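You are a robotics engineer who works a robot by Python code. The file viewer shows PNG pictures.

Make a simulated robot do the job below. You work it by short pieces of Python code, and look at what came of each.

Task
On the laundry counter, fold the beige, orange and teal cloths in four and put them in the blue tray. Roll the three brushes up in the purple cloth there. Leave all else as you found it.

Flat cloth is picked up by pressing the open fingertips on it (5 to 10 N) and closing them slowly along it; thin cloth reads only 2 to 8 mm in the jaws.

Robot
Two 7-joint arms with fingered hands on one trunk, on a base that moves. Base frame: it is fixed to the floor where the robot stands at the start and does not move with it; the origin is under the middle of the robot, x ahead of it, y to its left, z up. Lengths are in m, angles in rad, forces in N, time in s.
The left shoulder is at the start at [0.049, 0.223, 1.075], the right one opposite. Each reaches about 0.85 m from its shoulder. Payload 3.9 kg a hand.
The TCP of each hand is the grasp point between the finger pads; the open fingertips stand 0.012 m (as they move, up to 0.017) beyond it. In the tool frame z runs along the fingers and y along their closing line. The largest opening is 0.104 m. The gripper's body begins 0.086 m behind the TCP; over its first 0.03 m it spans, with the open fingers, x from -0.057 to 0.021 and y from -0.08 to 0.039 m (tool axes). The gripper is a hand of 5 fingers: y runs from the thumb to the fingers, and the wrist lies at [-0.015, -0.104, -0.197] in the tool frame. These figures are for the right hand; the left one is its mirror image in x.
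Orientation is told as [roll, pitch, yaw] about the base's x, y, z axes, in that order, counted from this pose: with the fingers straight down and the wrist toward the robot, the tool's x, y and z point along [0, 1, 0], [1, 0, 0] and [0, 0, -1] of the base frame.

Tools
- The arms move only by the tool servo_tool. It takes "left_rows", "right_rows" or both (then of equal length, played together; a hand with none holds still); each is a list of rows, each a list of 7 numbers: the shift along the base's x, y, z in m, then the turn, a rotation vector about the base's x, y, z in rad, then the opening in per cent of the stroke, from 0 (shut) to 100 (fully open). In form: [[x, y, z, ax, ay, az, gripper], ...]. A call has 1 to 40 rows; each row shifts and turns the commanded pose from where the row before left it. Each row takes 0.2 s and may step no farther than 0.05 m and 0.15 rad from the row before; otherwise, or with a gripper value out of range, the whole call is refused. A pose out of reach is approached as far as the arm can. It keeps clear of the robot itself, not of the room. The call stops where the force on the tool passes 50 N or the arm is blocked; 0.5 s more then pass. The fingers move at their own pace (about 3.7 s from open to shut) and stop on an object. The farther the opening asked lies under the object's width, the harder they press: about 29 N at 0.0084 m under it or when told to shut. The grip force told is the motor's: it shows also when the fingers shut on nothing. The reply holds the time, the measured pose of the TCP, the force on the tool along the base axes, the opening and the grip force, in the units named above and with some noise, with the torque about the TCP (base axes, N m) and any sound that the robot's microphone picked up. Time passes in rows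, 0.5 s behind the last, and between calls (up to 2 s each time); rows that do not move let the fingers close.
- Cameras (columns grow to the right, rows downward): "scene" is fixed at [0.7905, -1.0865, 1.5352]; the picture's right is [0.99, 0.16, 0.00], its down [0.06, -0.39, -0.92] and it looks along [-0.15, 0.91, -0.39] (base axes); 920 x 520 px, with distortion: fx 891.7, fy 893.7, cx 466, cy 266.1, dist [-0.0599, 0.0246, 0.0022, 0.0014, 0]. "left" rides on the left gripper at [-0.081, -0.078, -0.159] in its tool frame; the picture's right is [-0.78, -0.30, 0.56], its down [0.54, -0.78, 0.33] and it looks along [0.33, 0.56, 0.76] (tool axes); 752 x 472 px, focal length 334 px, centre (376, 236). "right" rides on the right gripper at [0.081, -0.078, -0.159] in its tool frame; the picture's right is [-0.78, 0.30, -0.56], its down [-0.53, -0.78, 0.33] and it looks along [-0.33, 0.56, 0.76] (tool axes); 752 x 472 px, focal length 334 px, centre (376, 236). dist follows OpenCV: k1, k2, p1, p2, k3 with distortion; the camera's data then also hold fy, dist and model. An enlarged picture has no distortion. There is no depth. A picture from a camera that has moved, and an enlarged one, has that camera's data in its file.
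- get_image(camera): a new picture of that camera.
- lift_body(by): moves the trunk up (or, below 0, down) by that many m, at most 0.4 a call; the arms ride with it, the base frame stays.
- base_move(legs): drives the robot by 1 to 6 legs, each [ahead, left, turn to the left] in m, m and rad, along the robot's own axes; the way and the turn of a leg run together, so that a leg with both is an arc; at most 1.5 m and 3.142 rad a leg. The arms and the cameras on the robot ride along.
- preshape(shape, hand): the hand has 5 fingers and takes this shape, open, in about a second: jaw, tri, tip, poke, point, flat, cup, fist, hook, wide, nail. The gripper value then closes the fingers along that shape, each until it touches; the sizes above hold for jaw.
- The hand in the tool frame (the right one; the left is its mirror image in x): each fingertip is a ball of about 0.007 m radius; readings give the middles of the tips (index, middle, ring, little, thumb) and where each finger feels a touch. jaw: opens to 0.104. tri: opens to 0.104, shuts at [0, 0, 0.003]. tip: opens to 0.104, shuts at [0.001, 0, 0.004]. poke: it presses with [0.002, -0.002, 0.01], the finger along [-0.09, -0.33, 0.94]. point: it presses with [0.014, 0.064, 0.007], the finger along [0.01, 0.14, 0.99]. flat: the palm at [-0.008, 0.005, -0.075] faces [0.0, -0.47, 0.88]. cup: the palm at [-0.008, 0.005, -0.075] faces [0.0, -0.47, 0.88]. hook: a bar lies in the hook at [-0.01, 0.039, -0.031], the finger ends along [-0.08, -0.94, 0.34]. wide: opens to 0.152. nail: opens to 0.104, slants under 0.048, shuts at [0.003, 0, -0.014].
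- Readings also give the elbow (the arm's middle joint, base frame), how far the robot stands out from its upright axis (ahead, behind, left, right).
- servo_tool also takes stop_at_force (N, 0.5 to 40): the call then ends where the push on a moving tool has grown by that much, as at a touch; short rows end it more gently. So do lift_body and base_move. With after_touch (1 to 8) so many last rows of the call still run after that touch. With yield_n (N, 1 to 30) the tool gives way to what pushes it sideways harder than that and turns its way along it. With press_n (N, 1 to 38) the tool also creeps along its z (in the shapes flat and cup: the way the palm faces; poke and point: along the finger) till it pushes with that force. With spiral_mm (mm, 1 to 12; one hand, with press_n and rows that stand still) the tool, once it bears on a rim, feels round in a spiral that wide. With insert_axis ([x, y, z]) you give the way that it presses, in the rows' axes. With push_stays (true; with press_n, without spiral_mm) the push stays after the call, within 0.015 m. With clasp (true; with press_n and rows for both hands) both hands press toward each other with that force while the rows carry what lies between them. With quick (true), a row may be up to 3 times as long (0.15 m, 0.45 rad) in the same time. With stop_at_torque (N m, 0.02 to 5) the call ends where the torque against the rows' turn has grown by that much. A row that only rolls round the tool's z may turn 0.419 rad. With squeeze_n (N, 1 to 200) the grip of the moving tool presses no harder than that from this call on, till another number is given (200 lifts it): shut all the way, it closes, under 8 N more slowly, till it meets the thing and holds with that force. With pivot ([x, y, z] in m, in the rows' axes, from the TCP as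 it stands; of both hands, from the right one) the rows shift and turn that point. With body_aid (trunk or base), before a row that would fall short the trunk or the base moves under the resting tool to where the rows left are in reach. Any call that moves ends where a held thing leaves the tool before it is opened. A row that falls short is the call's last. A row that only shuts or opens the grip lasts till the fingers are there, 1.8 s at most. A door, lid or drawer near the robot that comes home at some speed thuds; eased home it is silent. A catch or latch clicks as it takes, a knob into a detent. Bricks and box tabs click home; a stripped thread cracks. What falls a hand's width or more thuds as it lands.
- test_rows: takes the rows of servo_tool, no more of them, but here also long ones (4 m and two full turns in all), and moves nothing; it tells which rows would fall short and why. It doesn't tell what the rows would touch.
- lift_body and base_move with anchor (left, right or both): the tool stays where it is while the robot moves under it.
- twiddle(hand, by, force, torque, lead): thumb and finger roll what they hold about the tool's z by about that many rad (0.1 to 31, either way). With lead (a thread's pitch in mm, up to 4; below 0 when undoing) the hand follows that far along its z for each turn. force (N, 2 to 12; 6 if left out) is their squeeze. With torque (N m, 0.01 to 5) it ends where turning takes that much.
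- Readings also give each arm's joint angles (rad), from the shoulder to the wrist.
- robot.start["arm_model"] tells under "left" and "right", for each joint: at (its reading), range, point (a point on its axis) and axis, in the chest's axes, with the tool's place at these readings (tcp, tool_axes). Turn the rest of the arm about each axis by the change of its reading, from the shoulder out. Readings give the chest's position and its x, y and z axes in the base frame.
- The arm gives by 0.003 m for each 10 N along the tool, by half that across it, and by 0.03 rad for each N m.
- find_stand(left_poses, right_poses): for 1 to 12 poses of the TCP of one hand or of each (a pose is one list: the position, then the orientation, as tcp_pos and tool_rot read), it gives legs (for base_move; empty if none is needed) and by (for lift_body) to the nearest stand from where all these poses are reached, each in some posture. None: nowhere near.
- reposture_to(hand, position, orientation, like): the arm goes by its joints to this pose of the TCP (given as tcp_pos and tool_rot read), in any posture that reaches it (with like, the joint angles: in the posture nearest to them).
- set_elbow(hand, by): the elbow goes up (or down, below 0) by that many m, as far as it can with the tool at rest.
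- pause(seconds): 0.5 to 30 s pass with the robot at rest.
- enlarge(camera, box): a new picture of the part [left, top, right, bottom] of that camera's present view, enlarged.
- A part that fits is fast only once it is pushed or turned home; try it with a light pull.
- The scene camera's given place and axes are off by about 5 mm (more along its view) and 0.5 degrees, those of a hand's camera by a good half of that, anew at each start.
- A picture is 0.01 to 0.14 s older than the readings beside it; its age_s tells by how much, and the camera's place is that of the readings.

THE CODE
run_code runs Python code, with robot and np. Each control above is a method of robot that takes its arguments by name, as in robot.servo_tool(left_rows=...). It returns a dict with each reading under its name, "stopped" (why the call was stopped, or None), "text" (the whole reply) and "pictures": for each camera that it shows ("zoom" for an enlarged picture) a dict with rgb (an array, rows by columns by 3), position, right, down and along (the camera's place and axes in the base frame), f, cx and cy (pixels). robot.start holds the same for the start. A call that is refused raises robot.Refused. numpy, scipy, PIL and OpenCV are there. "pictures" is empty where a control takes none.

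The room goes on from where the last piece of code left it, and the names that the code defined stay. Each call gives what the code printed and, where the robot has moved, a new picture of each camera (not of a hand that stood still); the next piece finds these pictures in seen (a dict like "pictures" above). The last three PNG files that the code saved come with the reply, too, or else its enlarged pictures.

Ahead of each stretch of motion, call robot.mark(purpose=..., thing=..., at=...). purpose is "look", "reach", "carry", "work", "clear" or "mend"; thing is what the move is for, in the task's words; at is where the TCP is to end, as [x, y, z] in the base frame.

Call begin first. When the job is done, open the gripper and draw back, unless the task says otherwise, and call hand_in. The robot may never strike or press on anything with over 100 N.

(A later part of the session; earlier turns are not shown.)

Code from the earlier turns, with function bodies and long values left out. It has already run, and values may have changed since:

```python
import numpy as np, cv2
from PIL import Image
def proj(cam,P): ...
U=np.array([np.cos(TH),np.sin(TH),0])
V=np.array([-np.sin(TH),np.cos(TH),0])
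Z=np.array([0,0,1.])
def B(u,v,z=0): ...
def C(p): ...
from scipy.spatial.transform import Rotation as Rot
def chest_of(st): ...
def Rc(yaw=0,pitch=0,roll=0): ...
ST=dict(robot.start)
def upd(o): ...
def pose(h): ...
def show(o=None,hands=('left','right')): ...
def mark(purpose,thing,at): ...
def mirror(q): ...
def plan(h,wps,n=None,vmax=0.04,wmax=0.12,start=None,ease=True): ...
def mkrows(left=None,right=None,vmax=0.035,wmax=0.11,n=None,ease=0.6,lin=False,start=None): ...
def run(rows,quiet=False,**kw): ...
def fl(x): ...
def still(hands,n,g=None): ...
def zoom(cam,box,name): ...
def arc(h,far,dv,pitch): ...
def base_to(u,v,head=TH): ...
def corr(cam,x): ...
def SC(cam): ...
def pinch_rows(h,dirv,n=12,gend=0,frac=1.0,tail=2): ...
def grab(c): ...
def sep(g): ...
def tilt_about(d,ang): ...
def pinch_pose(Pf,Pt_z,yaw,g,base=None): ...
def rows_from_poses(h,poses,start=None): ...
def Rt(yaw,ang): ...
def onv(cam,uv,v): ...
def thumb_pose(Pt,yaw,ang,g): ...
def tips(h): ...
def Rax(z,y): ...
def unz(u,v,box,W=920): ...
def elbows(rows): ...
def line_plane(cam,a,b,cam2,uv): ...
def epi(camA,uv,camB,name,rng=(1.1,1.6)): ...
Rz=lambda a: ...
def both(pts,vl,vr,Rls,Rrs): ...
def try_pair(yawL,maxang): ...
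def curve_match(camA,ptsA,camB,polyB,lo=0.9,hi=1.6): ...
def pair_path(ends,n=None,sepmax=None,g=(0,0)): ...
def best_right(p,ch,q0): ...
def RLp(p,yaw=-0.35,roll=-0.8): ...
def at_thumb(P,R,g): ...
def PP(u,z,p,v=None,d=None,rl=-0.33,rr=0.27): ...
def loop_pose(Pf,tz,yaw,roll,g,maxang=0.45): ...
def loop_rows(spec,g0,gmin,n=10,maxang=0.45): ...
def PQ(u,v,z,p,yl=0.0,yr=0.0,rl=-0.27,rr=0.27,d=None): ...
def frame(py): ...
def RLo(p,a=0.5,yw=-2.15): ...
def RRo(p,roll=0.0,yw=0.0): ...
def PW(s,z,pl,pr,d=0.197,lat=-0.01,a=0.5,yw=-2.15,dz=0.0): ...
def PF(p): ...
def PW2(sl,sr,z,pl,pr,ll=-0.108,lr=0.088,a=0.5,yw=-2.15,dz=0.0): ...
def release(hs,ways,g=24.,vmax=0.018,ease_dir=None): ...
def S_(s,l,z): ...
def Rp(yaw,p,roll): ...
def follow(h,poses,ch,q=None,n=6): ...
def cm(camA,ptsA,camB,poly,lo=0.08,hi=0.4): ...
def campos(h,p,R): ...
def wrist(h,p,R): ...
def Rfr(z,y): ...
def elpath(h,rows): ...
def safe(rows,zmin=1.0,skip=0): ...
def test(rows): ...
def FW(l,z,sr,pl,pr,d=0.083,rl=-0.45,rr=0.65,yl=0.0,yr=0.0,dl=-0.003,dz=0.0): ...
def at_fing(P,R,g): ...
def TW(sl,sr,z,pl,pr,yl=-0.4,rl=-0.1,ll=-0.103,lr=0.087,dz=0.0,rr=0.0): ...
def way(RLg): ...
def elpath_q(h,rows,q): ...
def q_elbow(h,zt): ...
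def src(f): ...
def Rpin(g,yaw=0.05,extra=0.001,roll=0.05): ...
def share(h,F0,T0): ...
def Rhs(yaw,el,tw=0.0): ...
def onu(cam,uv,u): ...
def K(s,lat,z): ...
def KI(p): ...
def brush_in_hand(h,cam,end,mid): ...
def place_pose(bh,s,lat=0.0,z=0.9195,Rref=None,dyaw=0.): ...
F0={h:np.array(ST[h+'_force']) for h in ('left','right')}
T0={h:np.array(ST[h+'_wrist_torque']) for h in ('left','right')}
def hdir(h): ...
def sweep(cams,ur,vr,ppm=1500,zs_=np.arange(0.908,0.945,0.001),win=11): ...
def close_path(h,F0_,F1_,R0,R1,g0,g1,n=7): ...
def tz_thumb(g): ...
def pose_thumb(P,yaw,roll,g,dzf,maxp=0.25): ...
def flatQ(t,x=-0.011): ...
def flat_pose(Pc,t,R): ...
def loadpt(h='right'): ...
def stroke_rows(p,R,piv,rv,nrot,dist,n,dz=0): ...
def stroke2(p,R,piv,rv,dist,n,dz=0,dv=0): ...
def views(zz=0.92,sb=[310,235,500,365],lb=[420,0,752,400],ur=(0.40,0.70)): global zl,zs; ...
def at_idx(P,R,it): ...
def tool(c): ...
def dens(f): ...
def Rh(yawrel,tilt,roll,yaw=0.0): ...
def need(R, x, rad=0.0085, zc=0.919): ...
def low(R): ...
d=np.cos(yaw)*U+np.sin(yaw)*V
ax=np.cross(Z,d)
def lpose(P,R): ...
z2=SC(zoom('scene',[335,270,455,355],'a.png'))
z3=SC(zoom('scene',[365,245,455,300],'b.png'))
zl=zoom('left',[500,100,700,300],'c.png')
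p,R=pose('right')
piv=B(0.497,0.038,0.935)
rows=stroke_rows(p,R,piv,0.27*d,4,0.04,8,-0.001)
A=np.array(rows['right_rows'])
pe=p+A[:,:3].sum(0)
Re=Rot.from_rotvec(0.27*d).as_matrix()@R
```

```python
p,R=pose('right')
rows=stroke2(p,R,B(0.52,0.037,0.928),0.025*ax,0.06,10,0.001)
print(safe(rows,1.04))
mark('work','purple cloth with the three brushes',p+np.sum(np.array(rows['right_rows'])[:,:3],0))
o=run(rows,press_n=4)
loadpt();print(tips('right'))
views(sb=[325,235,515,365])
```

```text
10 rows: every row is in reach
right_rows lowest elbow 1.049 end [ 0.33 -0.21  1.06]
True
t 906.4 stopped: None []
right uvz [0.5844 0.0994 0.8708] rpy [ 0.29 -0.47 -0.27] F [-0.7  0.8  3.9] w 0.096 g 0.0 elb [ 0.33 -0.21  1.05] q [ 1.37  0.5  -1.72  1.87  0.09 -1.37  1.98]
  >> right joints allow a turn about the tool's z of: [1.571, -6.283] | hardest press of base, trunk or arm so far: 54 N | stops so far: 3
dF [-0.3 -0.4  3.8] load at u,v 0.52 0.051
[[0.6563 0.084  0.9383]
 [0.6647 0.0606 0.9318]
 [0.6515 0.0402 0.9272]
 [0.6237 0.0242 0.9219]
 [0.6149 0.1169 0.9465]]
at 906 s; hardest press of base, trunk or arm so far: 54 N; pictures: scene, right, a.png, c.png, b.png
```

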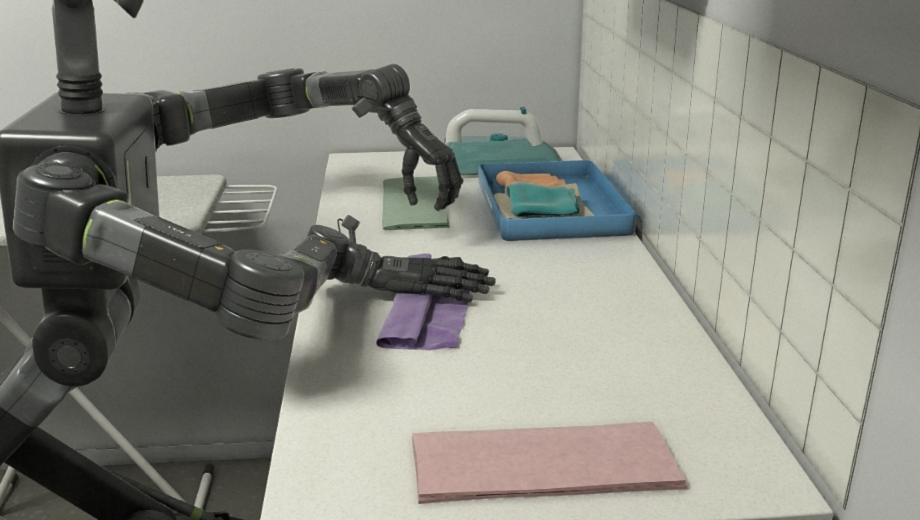

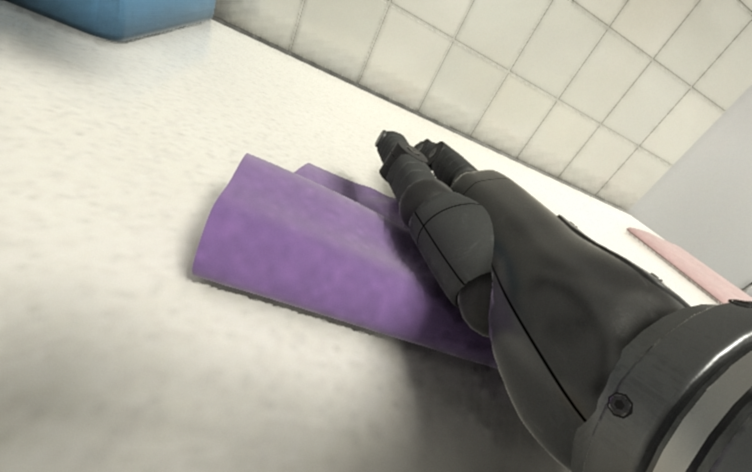

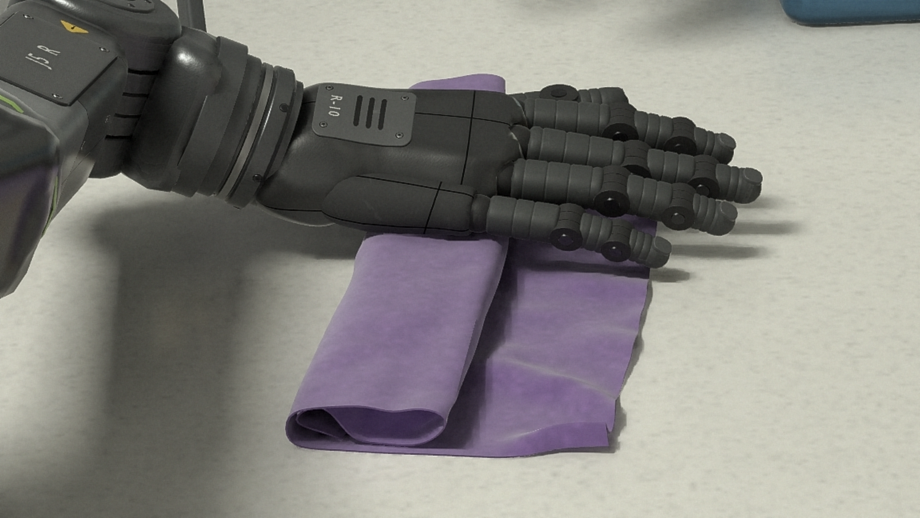

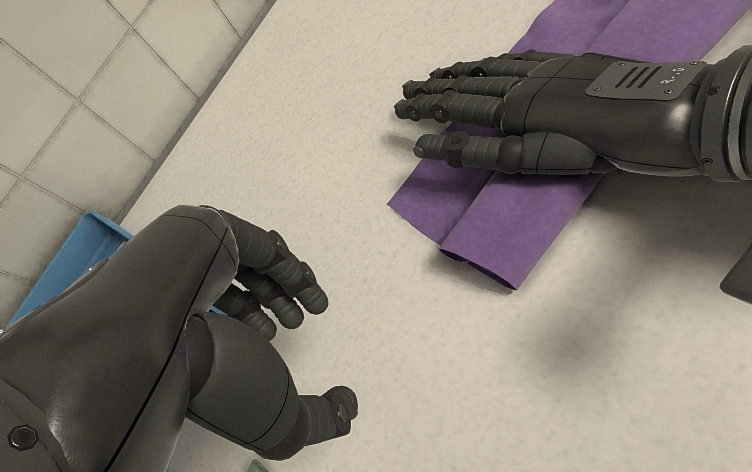

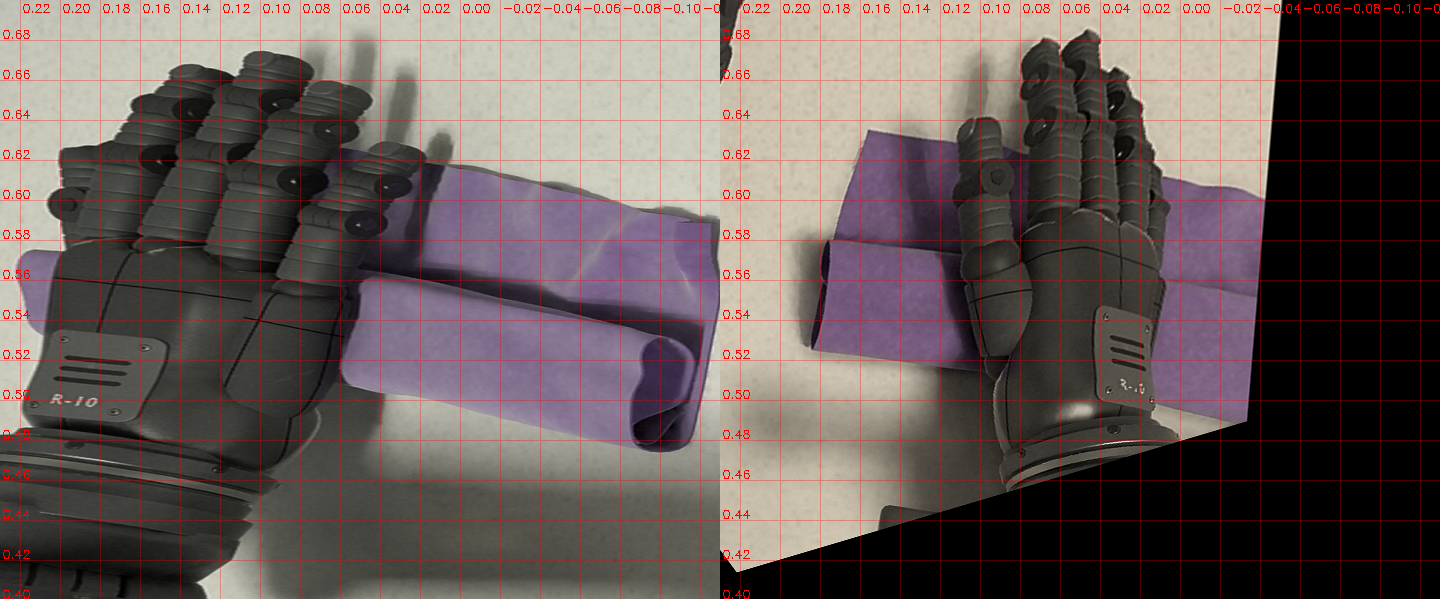

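```python
p,R=pose('right')
lt=np.array(ST['right_fingertips'][3])
R2=Rot.from_rotvec(-0.025*ax).as_matrix()@R
Pt=p+R@lt
tgt=Pt-0.066*d;tgt[2]=0.942
w=[(p+0.011*Z-0.003*d,R,100),(lpose(Pt-0.04*d+0.025*Z,R2),R2,100),(lpose(tgt+0.003*Z+0.004*d,R2),R2,100),(lpose(tgt,R2),R2,100)]
rows=mkrows(right=w,vmax=0.016)
print(len(rows['right_rows']),safe(rows,1.04),np.round(C(tgt),3))
mark('reach','purple cloth with the three brushes',lpose(tgt-0.007*Z,R2))
o=run(rows)
F0['right']=np.array(ST['right_force']);T0['right']=np.array(ST['right_wrist_torque'])
o=run({'right_rows':[[0,0,-0.002,0,0,0,100]]*6},stop_at_force=1.5)
loadpt();print(tips('right'))
views(sb=[335,235,525,365])
```

```text
6 rows: every row is in reach
right_rows lowest elbow 1.051 end [ 0.33 -0.21  1.05]
6 True [0.558 0.034 0.942]
t 908.0 stopped: None []
right uvz [0.5202 0.1095 0.8883] rpy [ 0.3  -0.49 -0.28] F [-0.5  1.3  0.1] w 0.096 g 0.0 elb [ 0.33 -0.21  1.05] q [ 1.36  0.5  -1.74  2.1   0.04 -1.6   2.02]
  >> right joints allow a turn about the tool's z of: [0.698, -6.283] | hardest press of base, trunk or arm so far: 54 N | stops so far: 3
t 910.0 stopped: stopped in row 6 (right hand): the force on the tool changed by as much as was asked; the commanded pose now lies on the row's line, as far along as the tool got []
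right uvz [0.5204 0.1093 0.8782] rpy [ 0.3  -0.5  -0.28] F [-0.8  1.4  1.9] w 0.096 g 0.0 elb [ 0.33 -0.21  1.04] q [ 1.34  0.5  -1.75  2.08  0.   -1.59  2.02]
  >> right joints allow a turn about the tool's z of: [1.047, -6.283] | hardest press of base, trunk or arm so far: 54 N | stops so far: 3 | stopped in row 6 (right hand): the force on the tool changed by as much as was asked; the commanded pose now lies on the row's line, as far along as the tool got
dF [-0.3  0.2  1.8] load at u,v 0.529 0.047
[[0.5901 0.0938 0.948 ]
 [0.5987 0.0705 0.9417]
 [0.5857 0.05   0.9367]
 [0.5603 0.0318 0.9313]
 [0.5484 0.1267 0.9549]]
at 910 s; hardest press of base, trunk or arm so far: 54 N; pictures: scene, right, a.png, c.png, b.png
```

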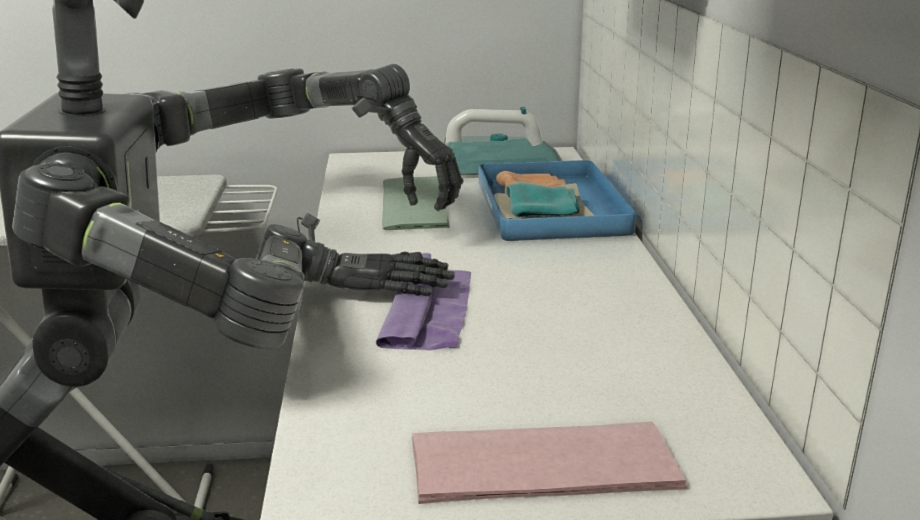

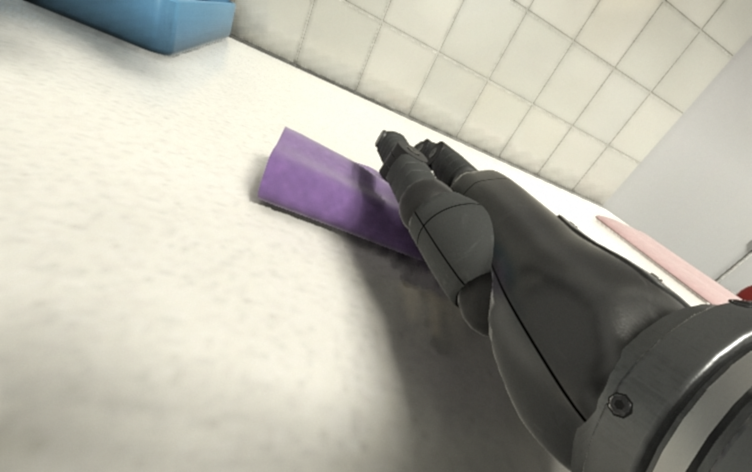

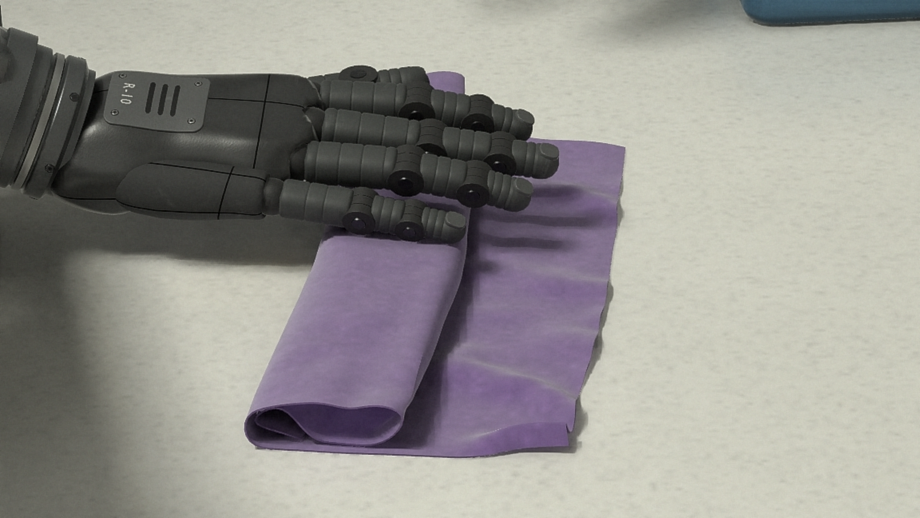

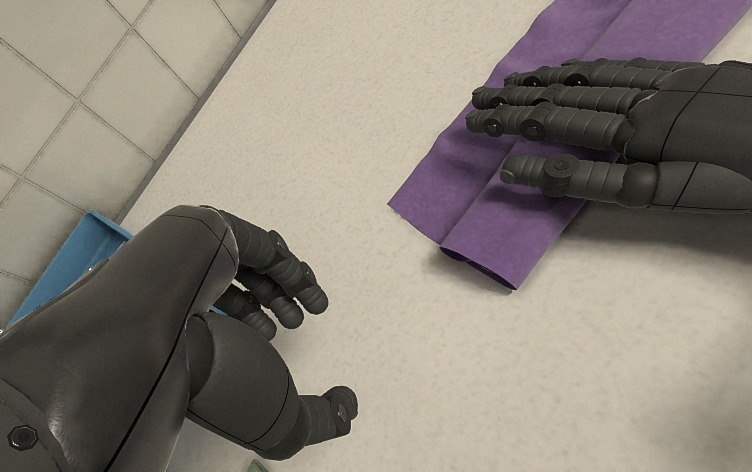

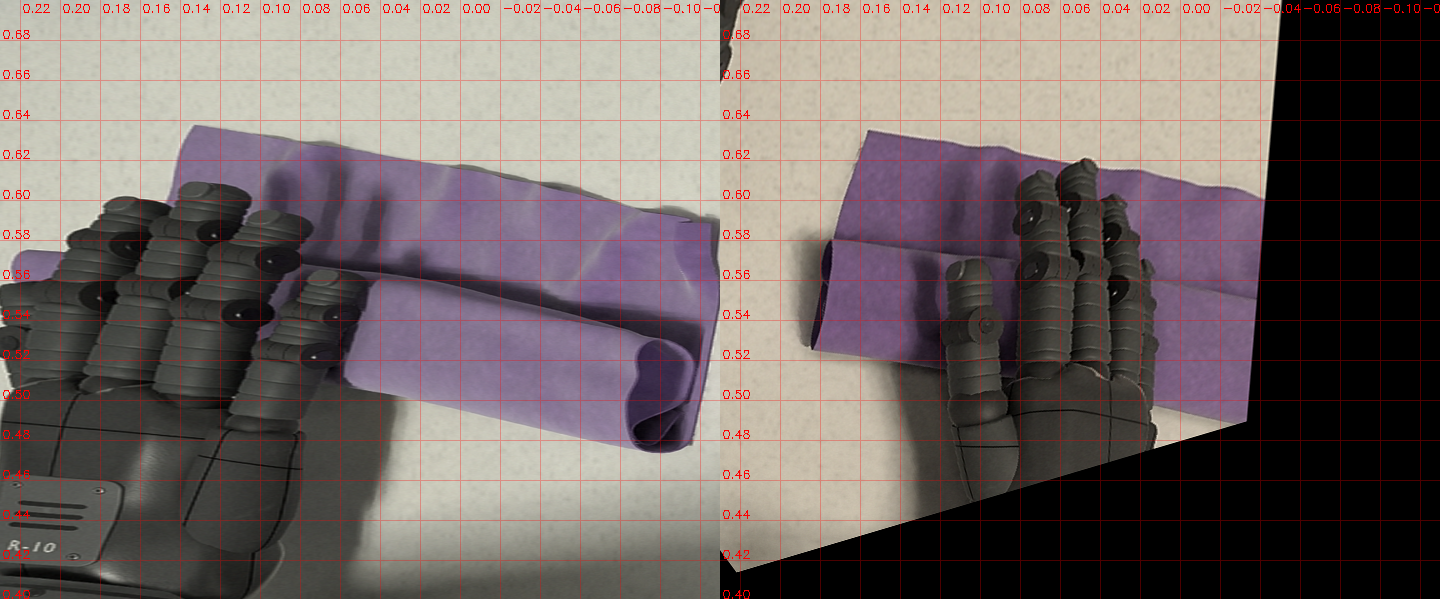

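```python
p,R=pose('right')
yaw=-0.17;d=np.cos(yaw)*U+np.sin(yaw)*V;ax=np.cross(Z,d)
n=19;xs=np.linspace(0,0.13,n+1);zs_=np.interp(xs,[0,0.05,0.09,0.13],[0,-0.005,-0.007,-0.007])
rows={'right_rows':[[*((xs[i+1]-xs[i])*d+(zs_[i+1]-zs_[i])*Z),0,0,0,100] for i in range(n)]}
print(safe(rows,1.035))
mark('work','purple cloth with the three brushes',p+0.13*d-0.007*Z)
o=run(rows,press_n=4)
loadpt();print(tips('right'))
views(sb=[345,235,535,365],ur=(0.46,0.76))
```

```text
19 rows: every row is in reach
right_rows lowest elbow 1.043 end [ 0.34 -0.2   1.06]
True
t 914.3 stopped: None []
right uvz [0.6485 0.0884 0.8712] rpy [ 0.29 -0.5  -0.27] F [-2.   1.3  4.3] w 0.096 g 0.1 elb [ 0.33 -0.2   1.05] q [ 1.35  0.47 -1.65  1.65  0.08 -1.19  1.9 ]
  >> right joints allow a turn about the tool's z of: [2.618, -6.283] | hardest press of base, trunk or arm so far: 54 N | stops so far: 3
dF [-1.6 -0.   4.2] load at u,v 0.592 0.033
[[0.7183 0.0732 0.9409]
 [0.7269 0.0498 0.9347]
 [0.7138 0.0294 0.9298]
 [0.6868 0.012  0.9226]
 [0.6767 0.1062 0.9477]]
at 914 s; hardest press of base, trunk or arm so far: 54 N; pictures: scene, right, a.png, c.png, b.png
```

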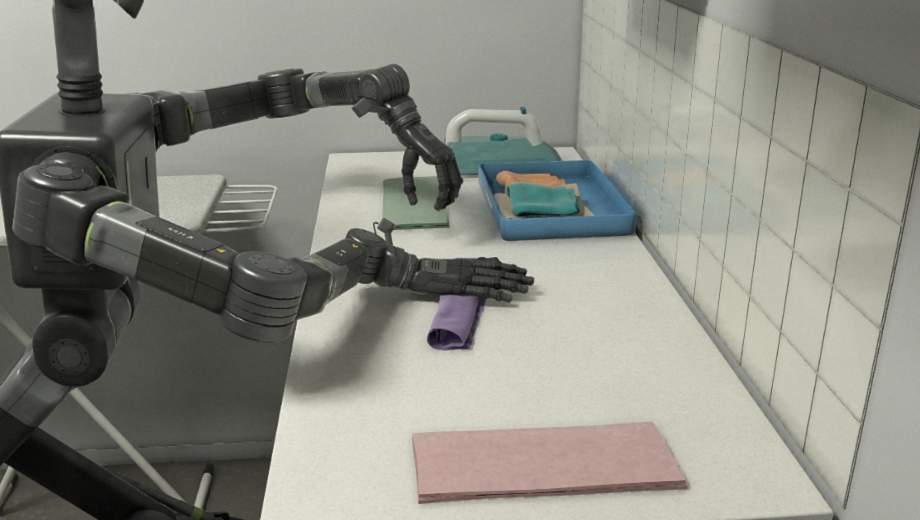

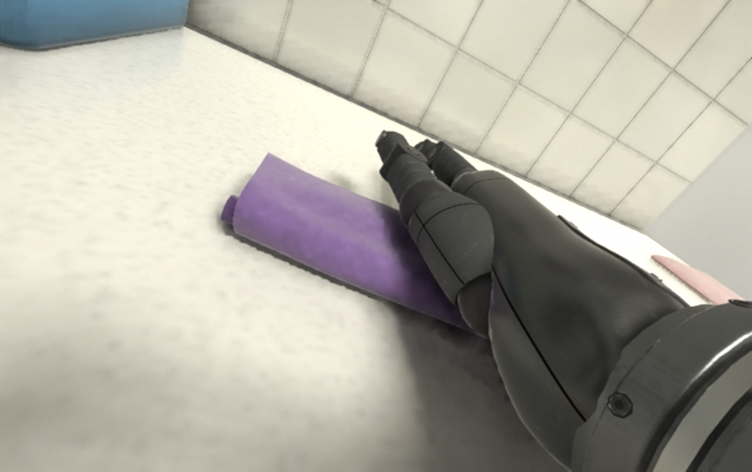

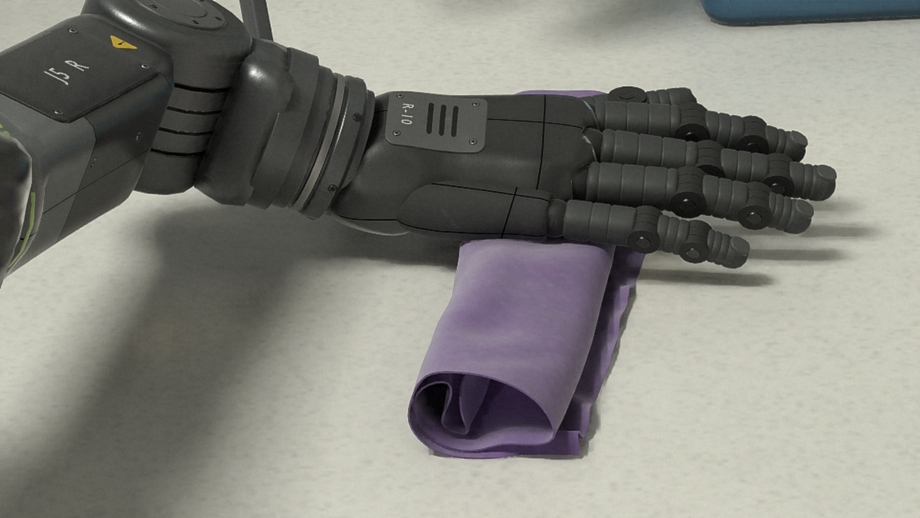

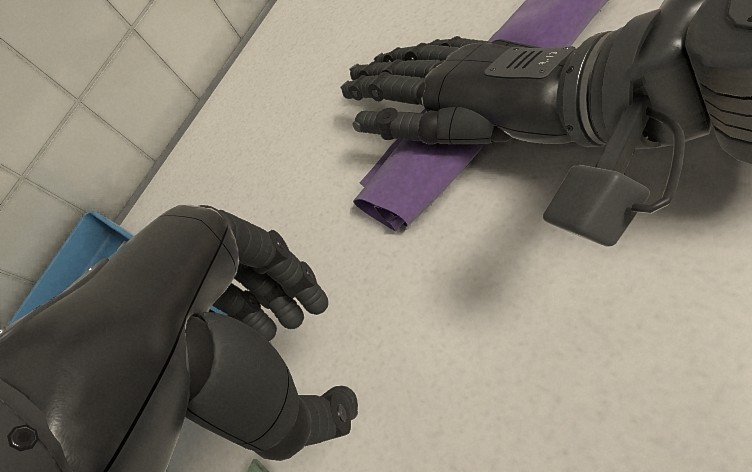

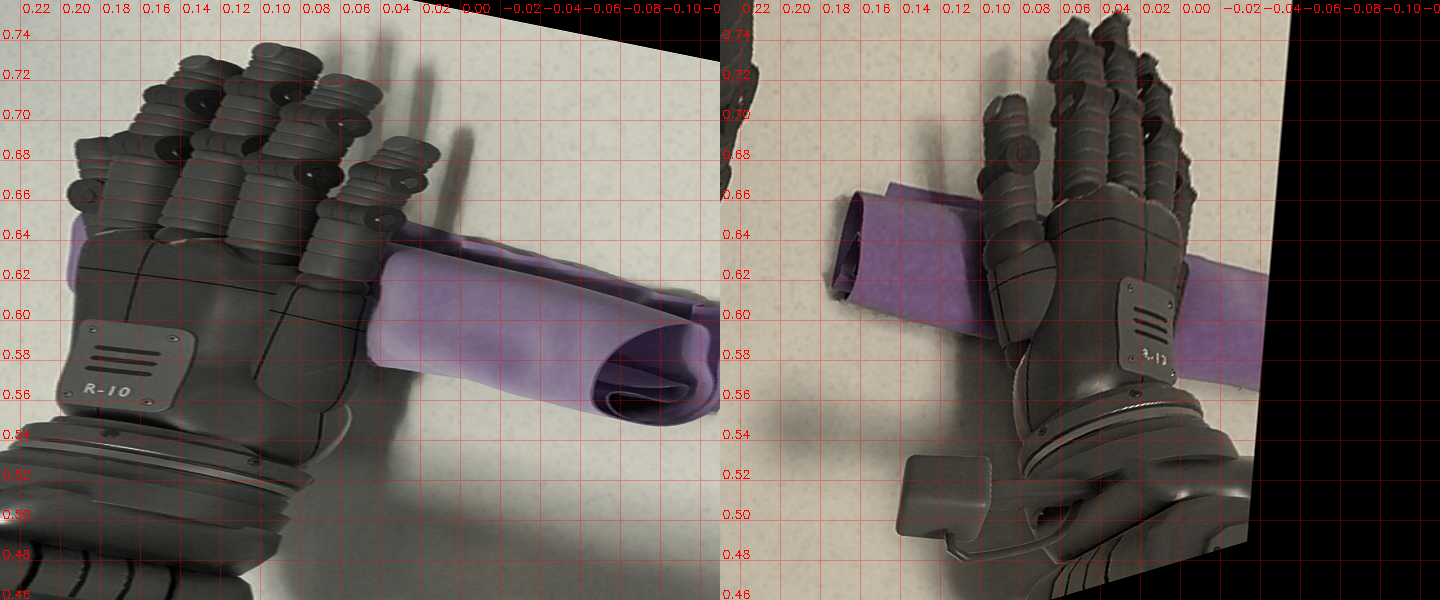

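```python
p,R=pose('right')
lt=np.array(ST['right_fingertips'][3])
yaw=-0.22;d=np.cos(yaw)*U+np.sin(yaw)*V;ax=np.cross(Z,d)
R3=Rot.from_rotvec(0.025*ax).as_matrix()@Rz(-0.06)@R
Pt=p+R@lt
tgt=B(0.6245,0.016,0.943)
w=[(p+0.012*Z-0.003*d,R,100),(lpose(0.4*Pt+0.6*tgt+0.014*Z,R3),R3,100),(lpose(tgt+0.003*Z+0.004*d,R3),R3,100),(lpose(tgt,R3),R3,100)]
rows=mkrows(right=w,vmax=0.016)
print(len(rows['right_rows']),safe(rows,1.035))
mark('reach','purple cloth with the three brushes',lpose(tgt-0.009*Z,R3))
o=run(rows)
F0['right']=np.array(ST['right_force']);T0['right']=np.array(ST['right_wrist_torque'])
o=run({'right_rows':[[0,0,-0.002,0,0,0,100]]*7},stop_at_force=1.5)
loadpt();print(tips('right'))
views(sb=[365,245,535,365],ur=(0.46,0.76))
```

```text
6 rows: every row is in reach
right_rows lowest elbow 1.051 end [ 0.33 -0.21  1.05]
6 True
t 915.8 stopped: None []
right uvz [0.5895 0.0949 0.8905] rpy [ 0.3  -0.47 -0.33] F [-0.2  1.1  0.1] w 0.096 g 0.1 elb [ 0.33 -0.21  1.05] q [ 1.36  0.49 -1.64  1.88  0.11 -1.45  1.93]
  >> right joints allow a turn about the tool's z of: [1.571, -6.283] | hardest press of base, trunk or arm so far: 54 N | stops so far: 3
t 917.7 stopped: stopped in row 7 (right hand): the force on the tool changed by as much as was asked; the commanded pose now lies on the row's line, as far along as the tool got []
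right uvz [0.5896 0.0948 0.8807] rpy [ 0.29 -0.47 -0.33] F [-0.7  1.1  1. ] w 0.096 g 0.0 elb [ 0.33 -0.21  1.04] q [ 1.34  0.49 -1.64  1.86  0.09 -1.44  1.94]
  >> right joints allow a turn about the tool's z of: [1.571, -6.283] | hardest press of base, trunk or arm so far: 54 N | stops so far: 3 | stopped in row 7 (right hand): the force on the tool changed by as much as was asked; the commanded pose now lies on the row's line, as far along as the tool got
dF [-0.5  0.   0.9] load at u,v 0.606 0.004
[[0.6602 0.0749 0.9484]
 [0.6672 0.0511 0.9419]
 [0.6528 0.0315 0.9372]
 [0.6241 0.0156 0.9326]
 [0.6208 0.1103 0.9566]]
at 918 s; hardest press of base, trunk or arm so far: 54 N; pictures: scene, right, a.png, c.png, b.png
```

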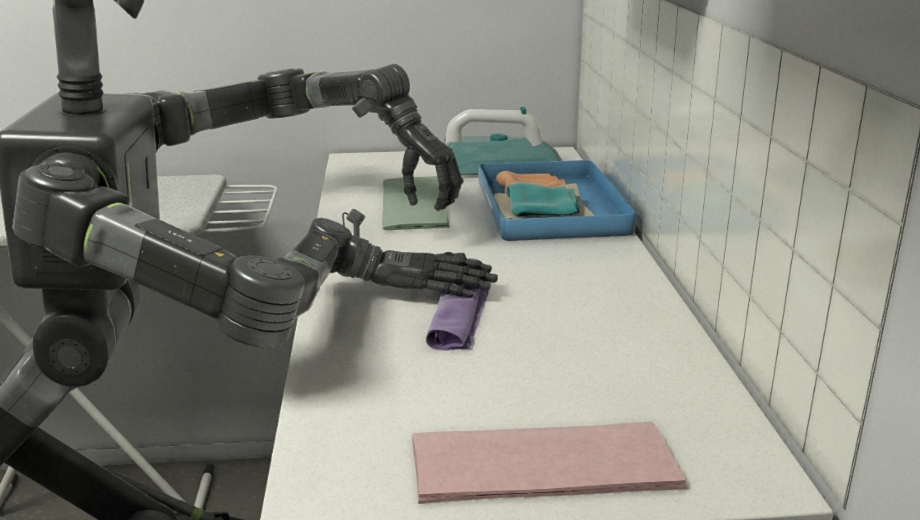

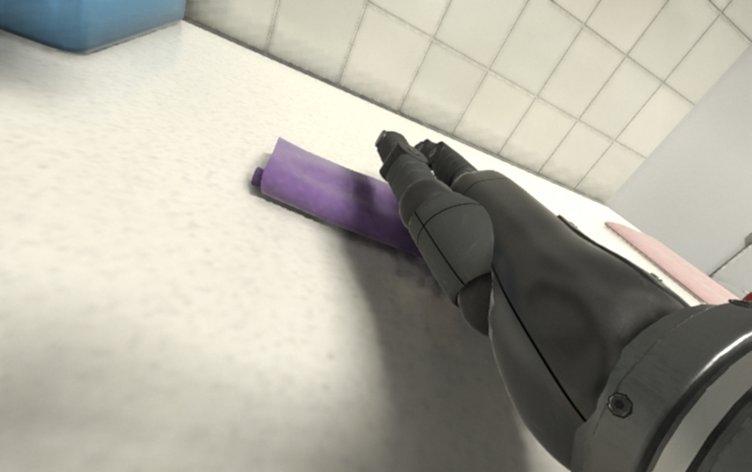

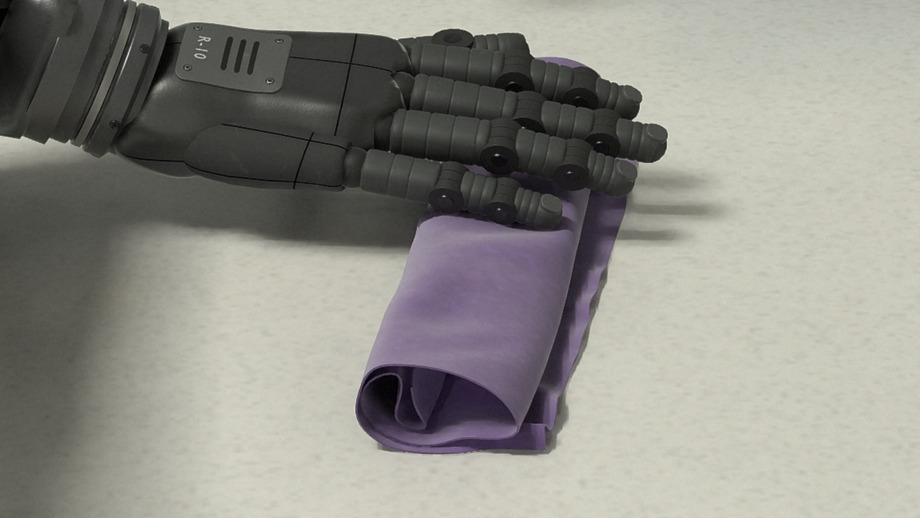

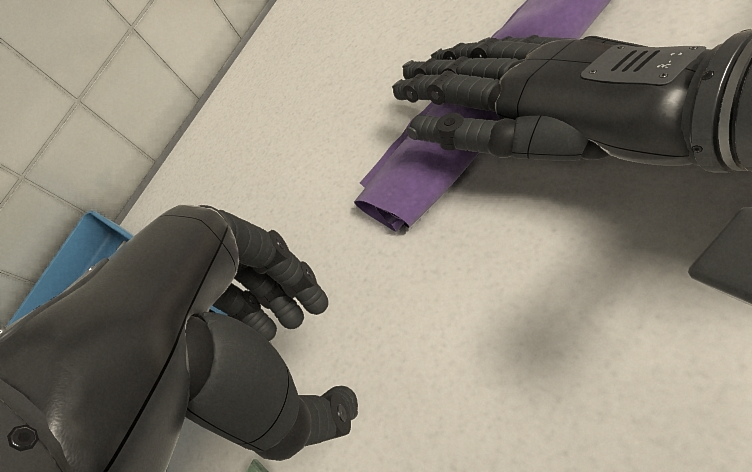

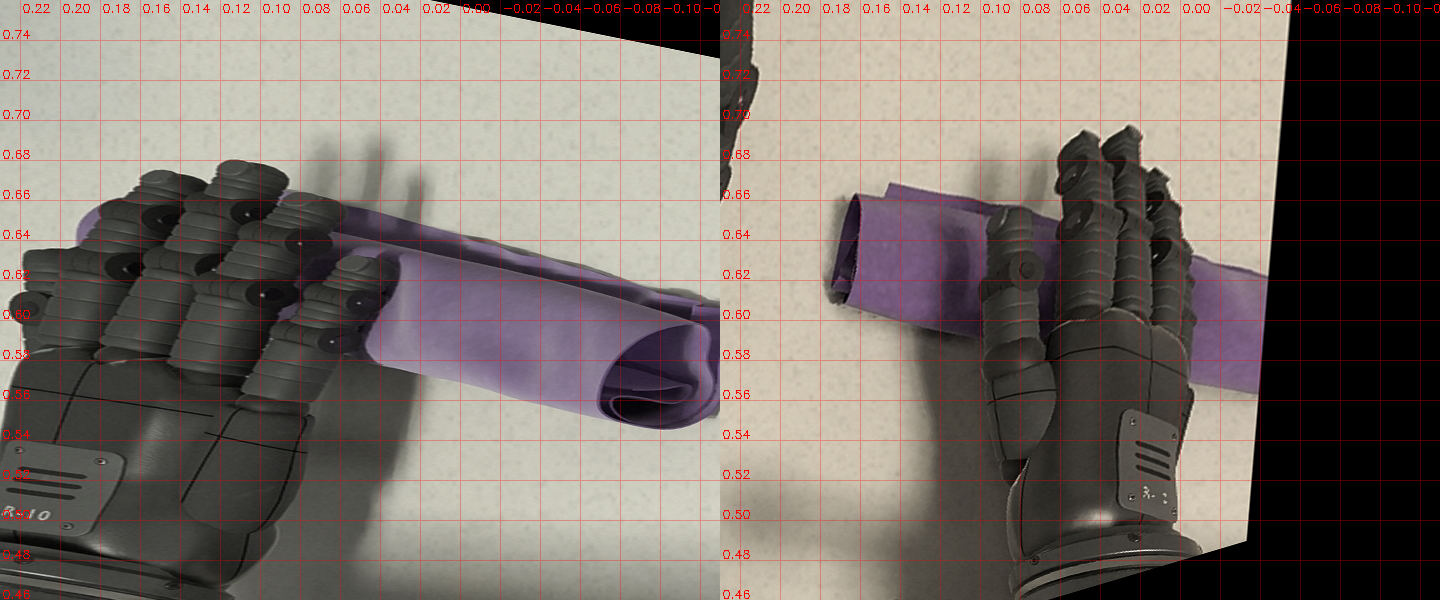

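```python
p,R=pose('right')
n=13;xs=np.linspace(0,0.072,n+1);zs_=np.interp(xs,[0,0.05,0.072],[0,-0.006,-0.008])
rows={'right_rows':[[*((xs[i+1]-xs[i])*d+(zs_[i+1]-zs_[i])*Z),0,0,0,100] for i in range(n)]}
print(safe(rows,1.035))
mark('work','purple cloth with the three brushes',p+0.072*d-0.008*Z)
o=run(rows,press_n=3.5)
loadpt();print(tips('right'))
views(sb=[385,245,555,365],ur=(0.48,0.78))
```

```text
13 rows: every row is in reach
right_rows lowest elbow 1.043 end [ 0.34 -0.2   1.05]
True
t 920.7 stopped: None []
right uvz [0.6598 0.0804 0.8714] rpy [ 0.29 -0.47 -0.33] F [-1.2  1.2  4.1] w 0.096 g 0.0 elb [ 0.33 -0.2   1.04] q [ 1.33  0.45 -1.6   1.6   0.11 -1.22  1.87]
  >> right joints allow a turn about the tool's z of: [2.269, -6.283] | hardest press of base, trunk or arm so far: 54 N | stops so far: 3
dF [-1.   0.2  4. ] load at u,v 0.655 0.01
[[0.7304 0.0609 0.9392]
 [0.7374 0.0371 0.9328]
 [0.7231 0.0175 0.9283]
 [0.6947 0.0034 0.9212]
 [0.691  0.0963 0.9472]]
at 921 s; hardest press of base, trunk or arm so far: 54 N; pictures: scene, right, a.png, c.png, b.png
```

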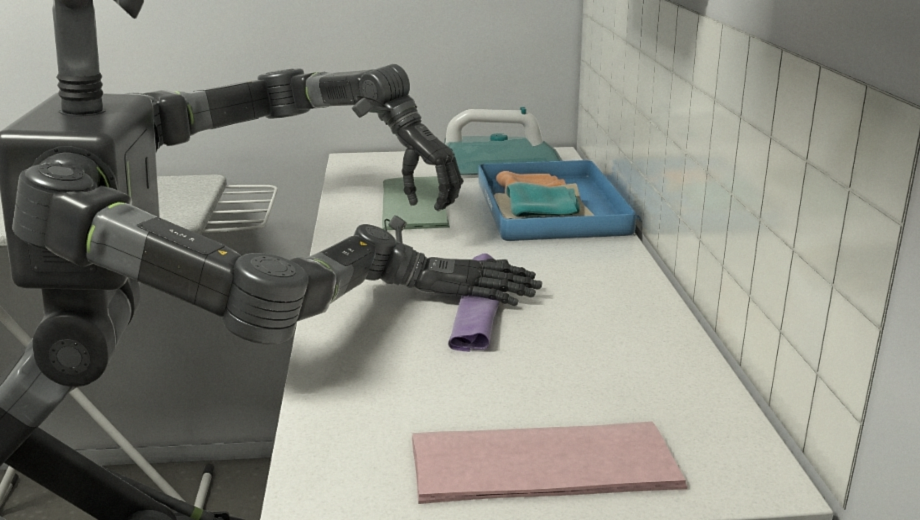

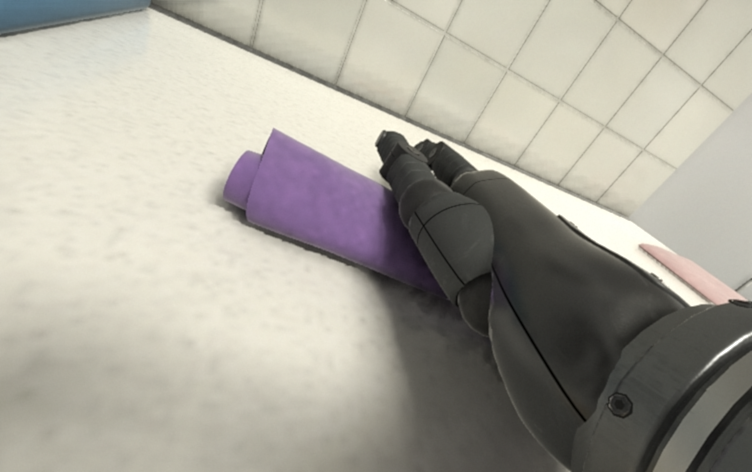

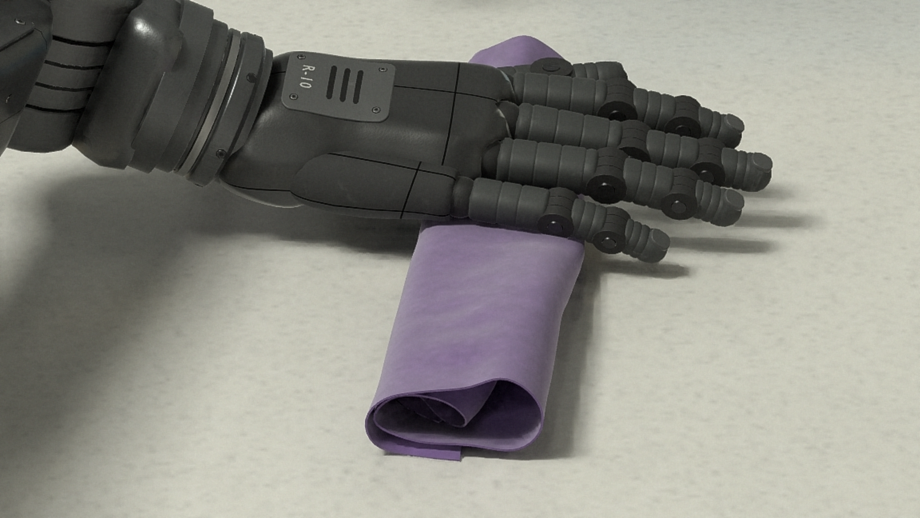

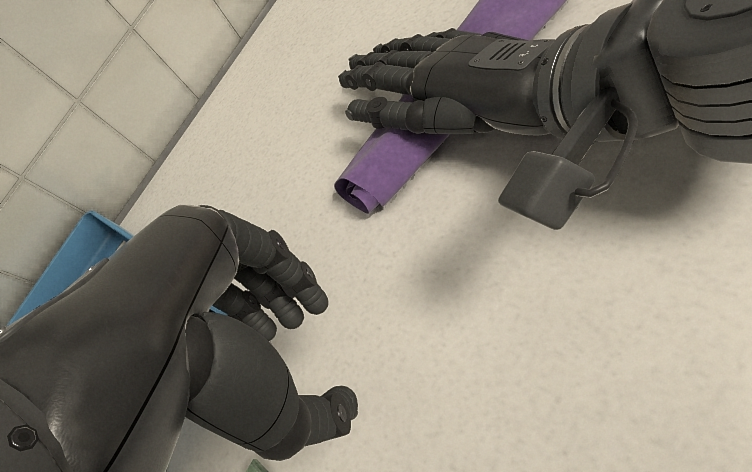

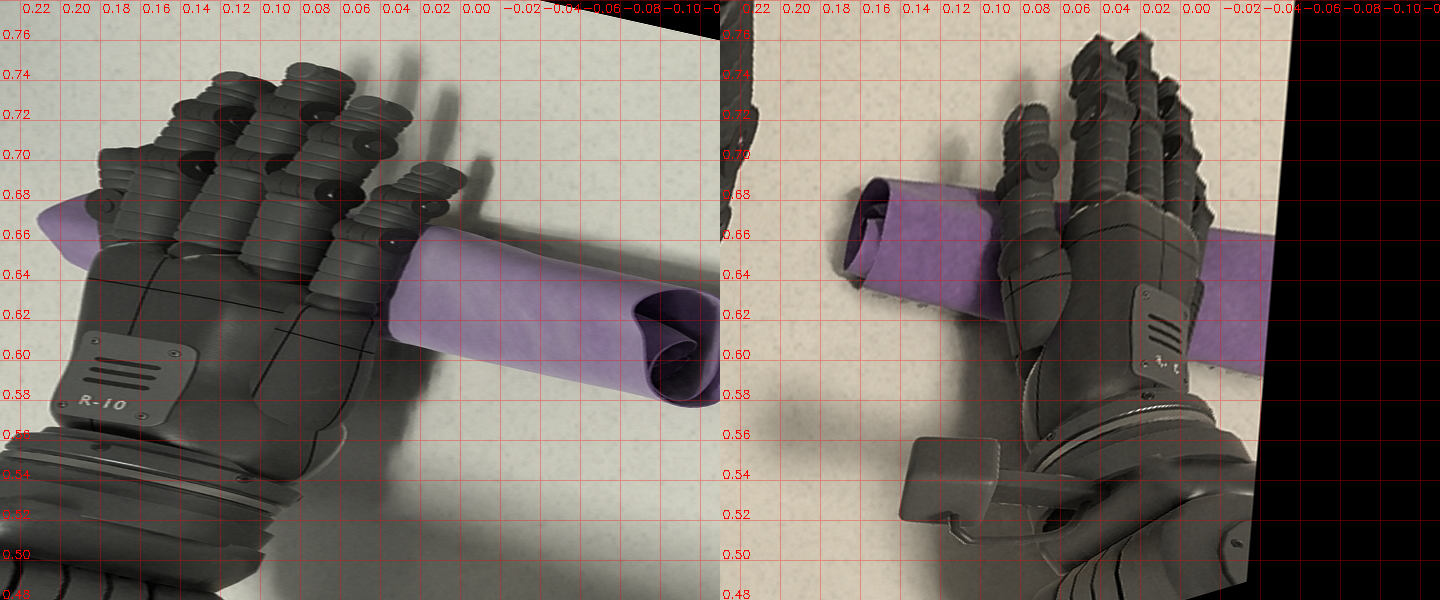

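```python
p,R=pose('right')
Re=Rp(0.15,-0.35,0.05)
w=[(p+0.02*Z,R,100),(p+0.07*Z-0.03*d,R,100),(B(0.50,-0.06,1.05),Re,100)]
rows=mkrows(right=w,vmax=0.025,wmax=0.08)
print(len(rows['right_rows']),safe(rows,1.035))
mark('clear','purple cloth with the three brushes',w[-1][0])
o=run(rows)
z1=SC(zoom('scene',[405,240,555,365],'a.png'))
zl=zoom('left',[300,0,620,240],'c.png')
z2=SC(zoom('scene',[465,150,645,250],'b.png'))
```

```text
14 rows: every row is in reach
right_rows lowest elbow 1.047 end [ 0.19 -0.37  1.15]
14 True
t 924.9 stopped: None []
right uvz [ 0.4997 -0.0602  1.0486] rpy [ 0.07 -0.35  0.14] F [-0.7  1.3 -0.1] w 0.096 g 0.1 elb [ 0.19 -0.37  1.15] q [ 1.71  1.19 -1.4   2.27  0.92 -1.12  1.1 ]
  >> right joints allow a turn about the tool's z of: [1.92, -3.84] | hardest press of base, trunk or arm so far: 54 N | stops so far: 3
at 925 s; hardest press of base, trunk or arm so far: 54 N; pictures: scene, right, a.png, c.png, b.png
```

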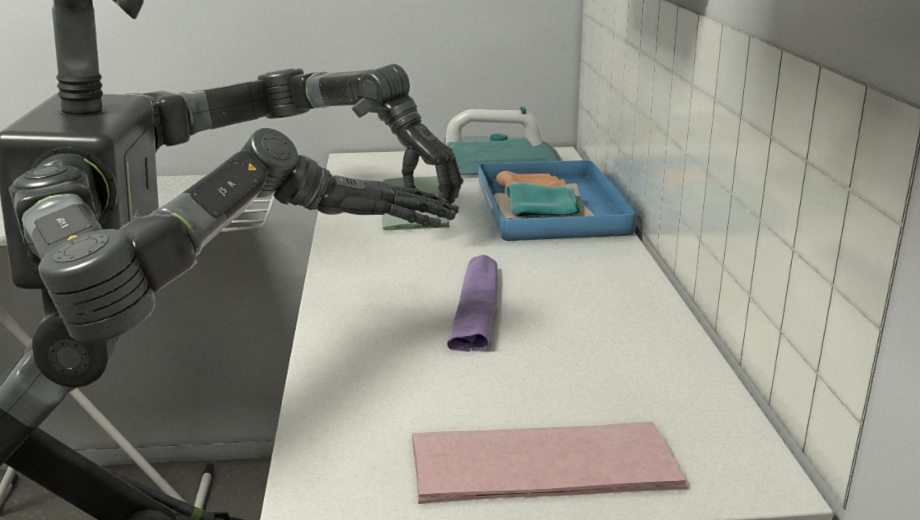

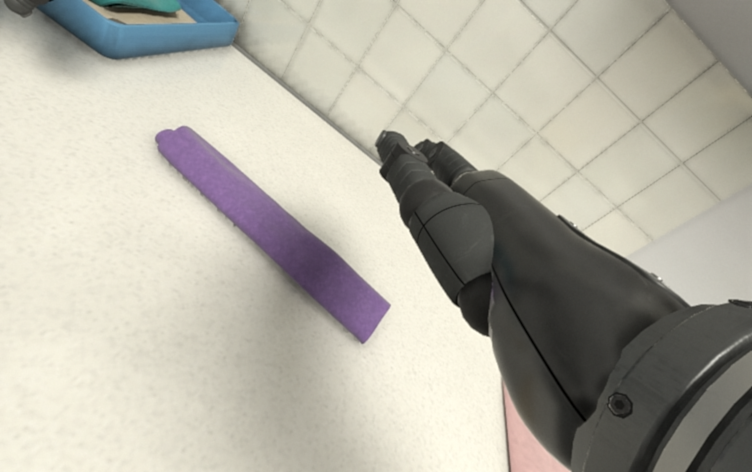

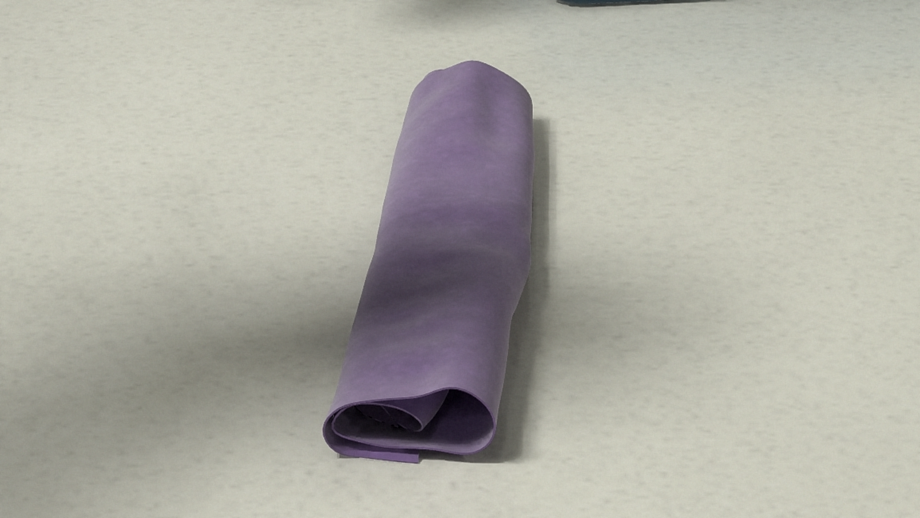

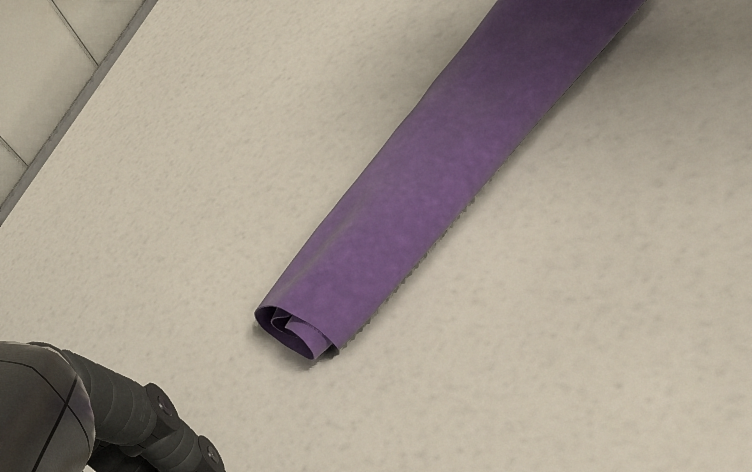

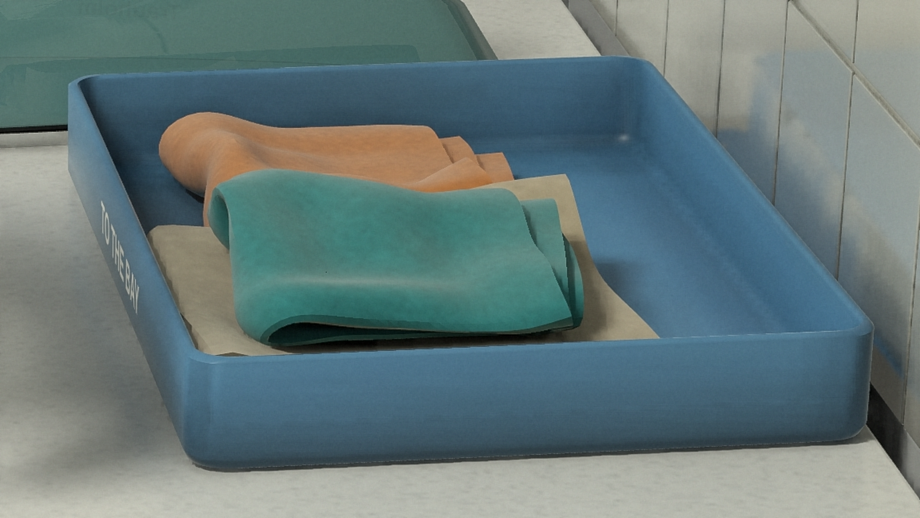

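```python
Rle=Rp(-0.35,-0.35,0.0)
w=[(B(0.545,0.31,1.06),Rp(-0.48,-0.17,-0.05),70),(B(0.50,0.36,1.12),Rle,100)]
rows=mkrows(left=w,vmax=0.018,wmax=0.06)
print(len(rows['left_rows']),safe(rows,1.06))
mark('clear','hands clear of the counter',w[-1][0])
o=run(rows)
s0=robot.start['pictures']['scene']['rgb'];s1=grab('scene')['rgb']
Image.fromarray(np.vstack([s0,s1])).save('a.png')
l=grab('left')
P=np.array([B(0.71,0.29,0.93),B(0.96,0.29,0.93),B(0.96,0.635,0.93),B(0.71,0.635,0.93)]);print(np.round(proj(l,P)))
```

```text
11 rows: every row is in reach
left_rows lowest elbow 1.141 end [0.19 0.67 1.16]
11 True
t 927.7 stopped: None []
left uvz [0.4989 0.3606 1.1204] rpy [-0.   -0.35 -0.35] F [-0.7 -0.6  0.1] w 0.0988 g 0.1 elb [0.19 0.67 1.16] q [ 1.8   1.16 -1.26  2.14  1.24 -1.13  0.74]
  >> left joints allow a turn about the tool's z of: [3.491, -2.793] | hardest press of base, trunk or arm so far: 54 N | stops so far: 3
[[446. 244.]
 [381. 193.]
 [266. 312.]
 [277. 414.]]
at 928 s; hardest press of base, trunk or arm so far: 54 N; pictures: scene, left, a.png
```

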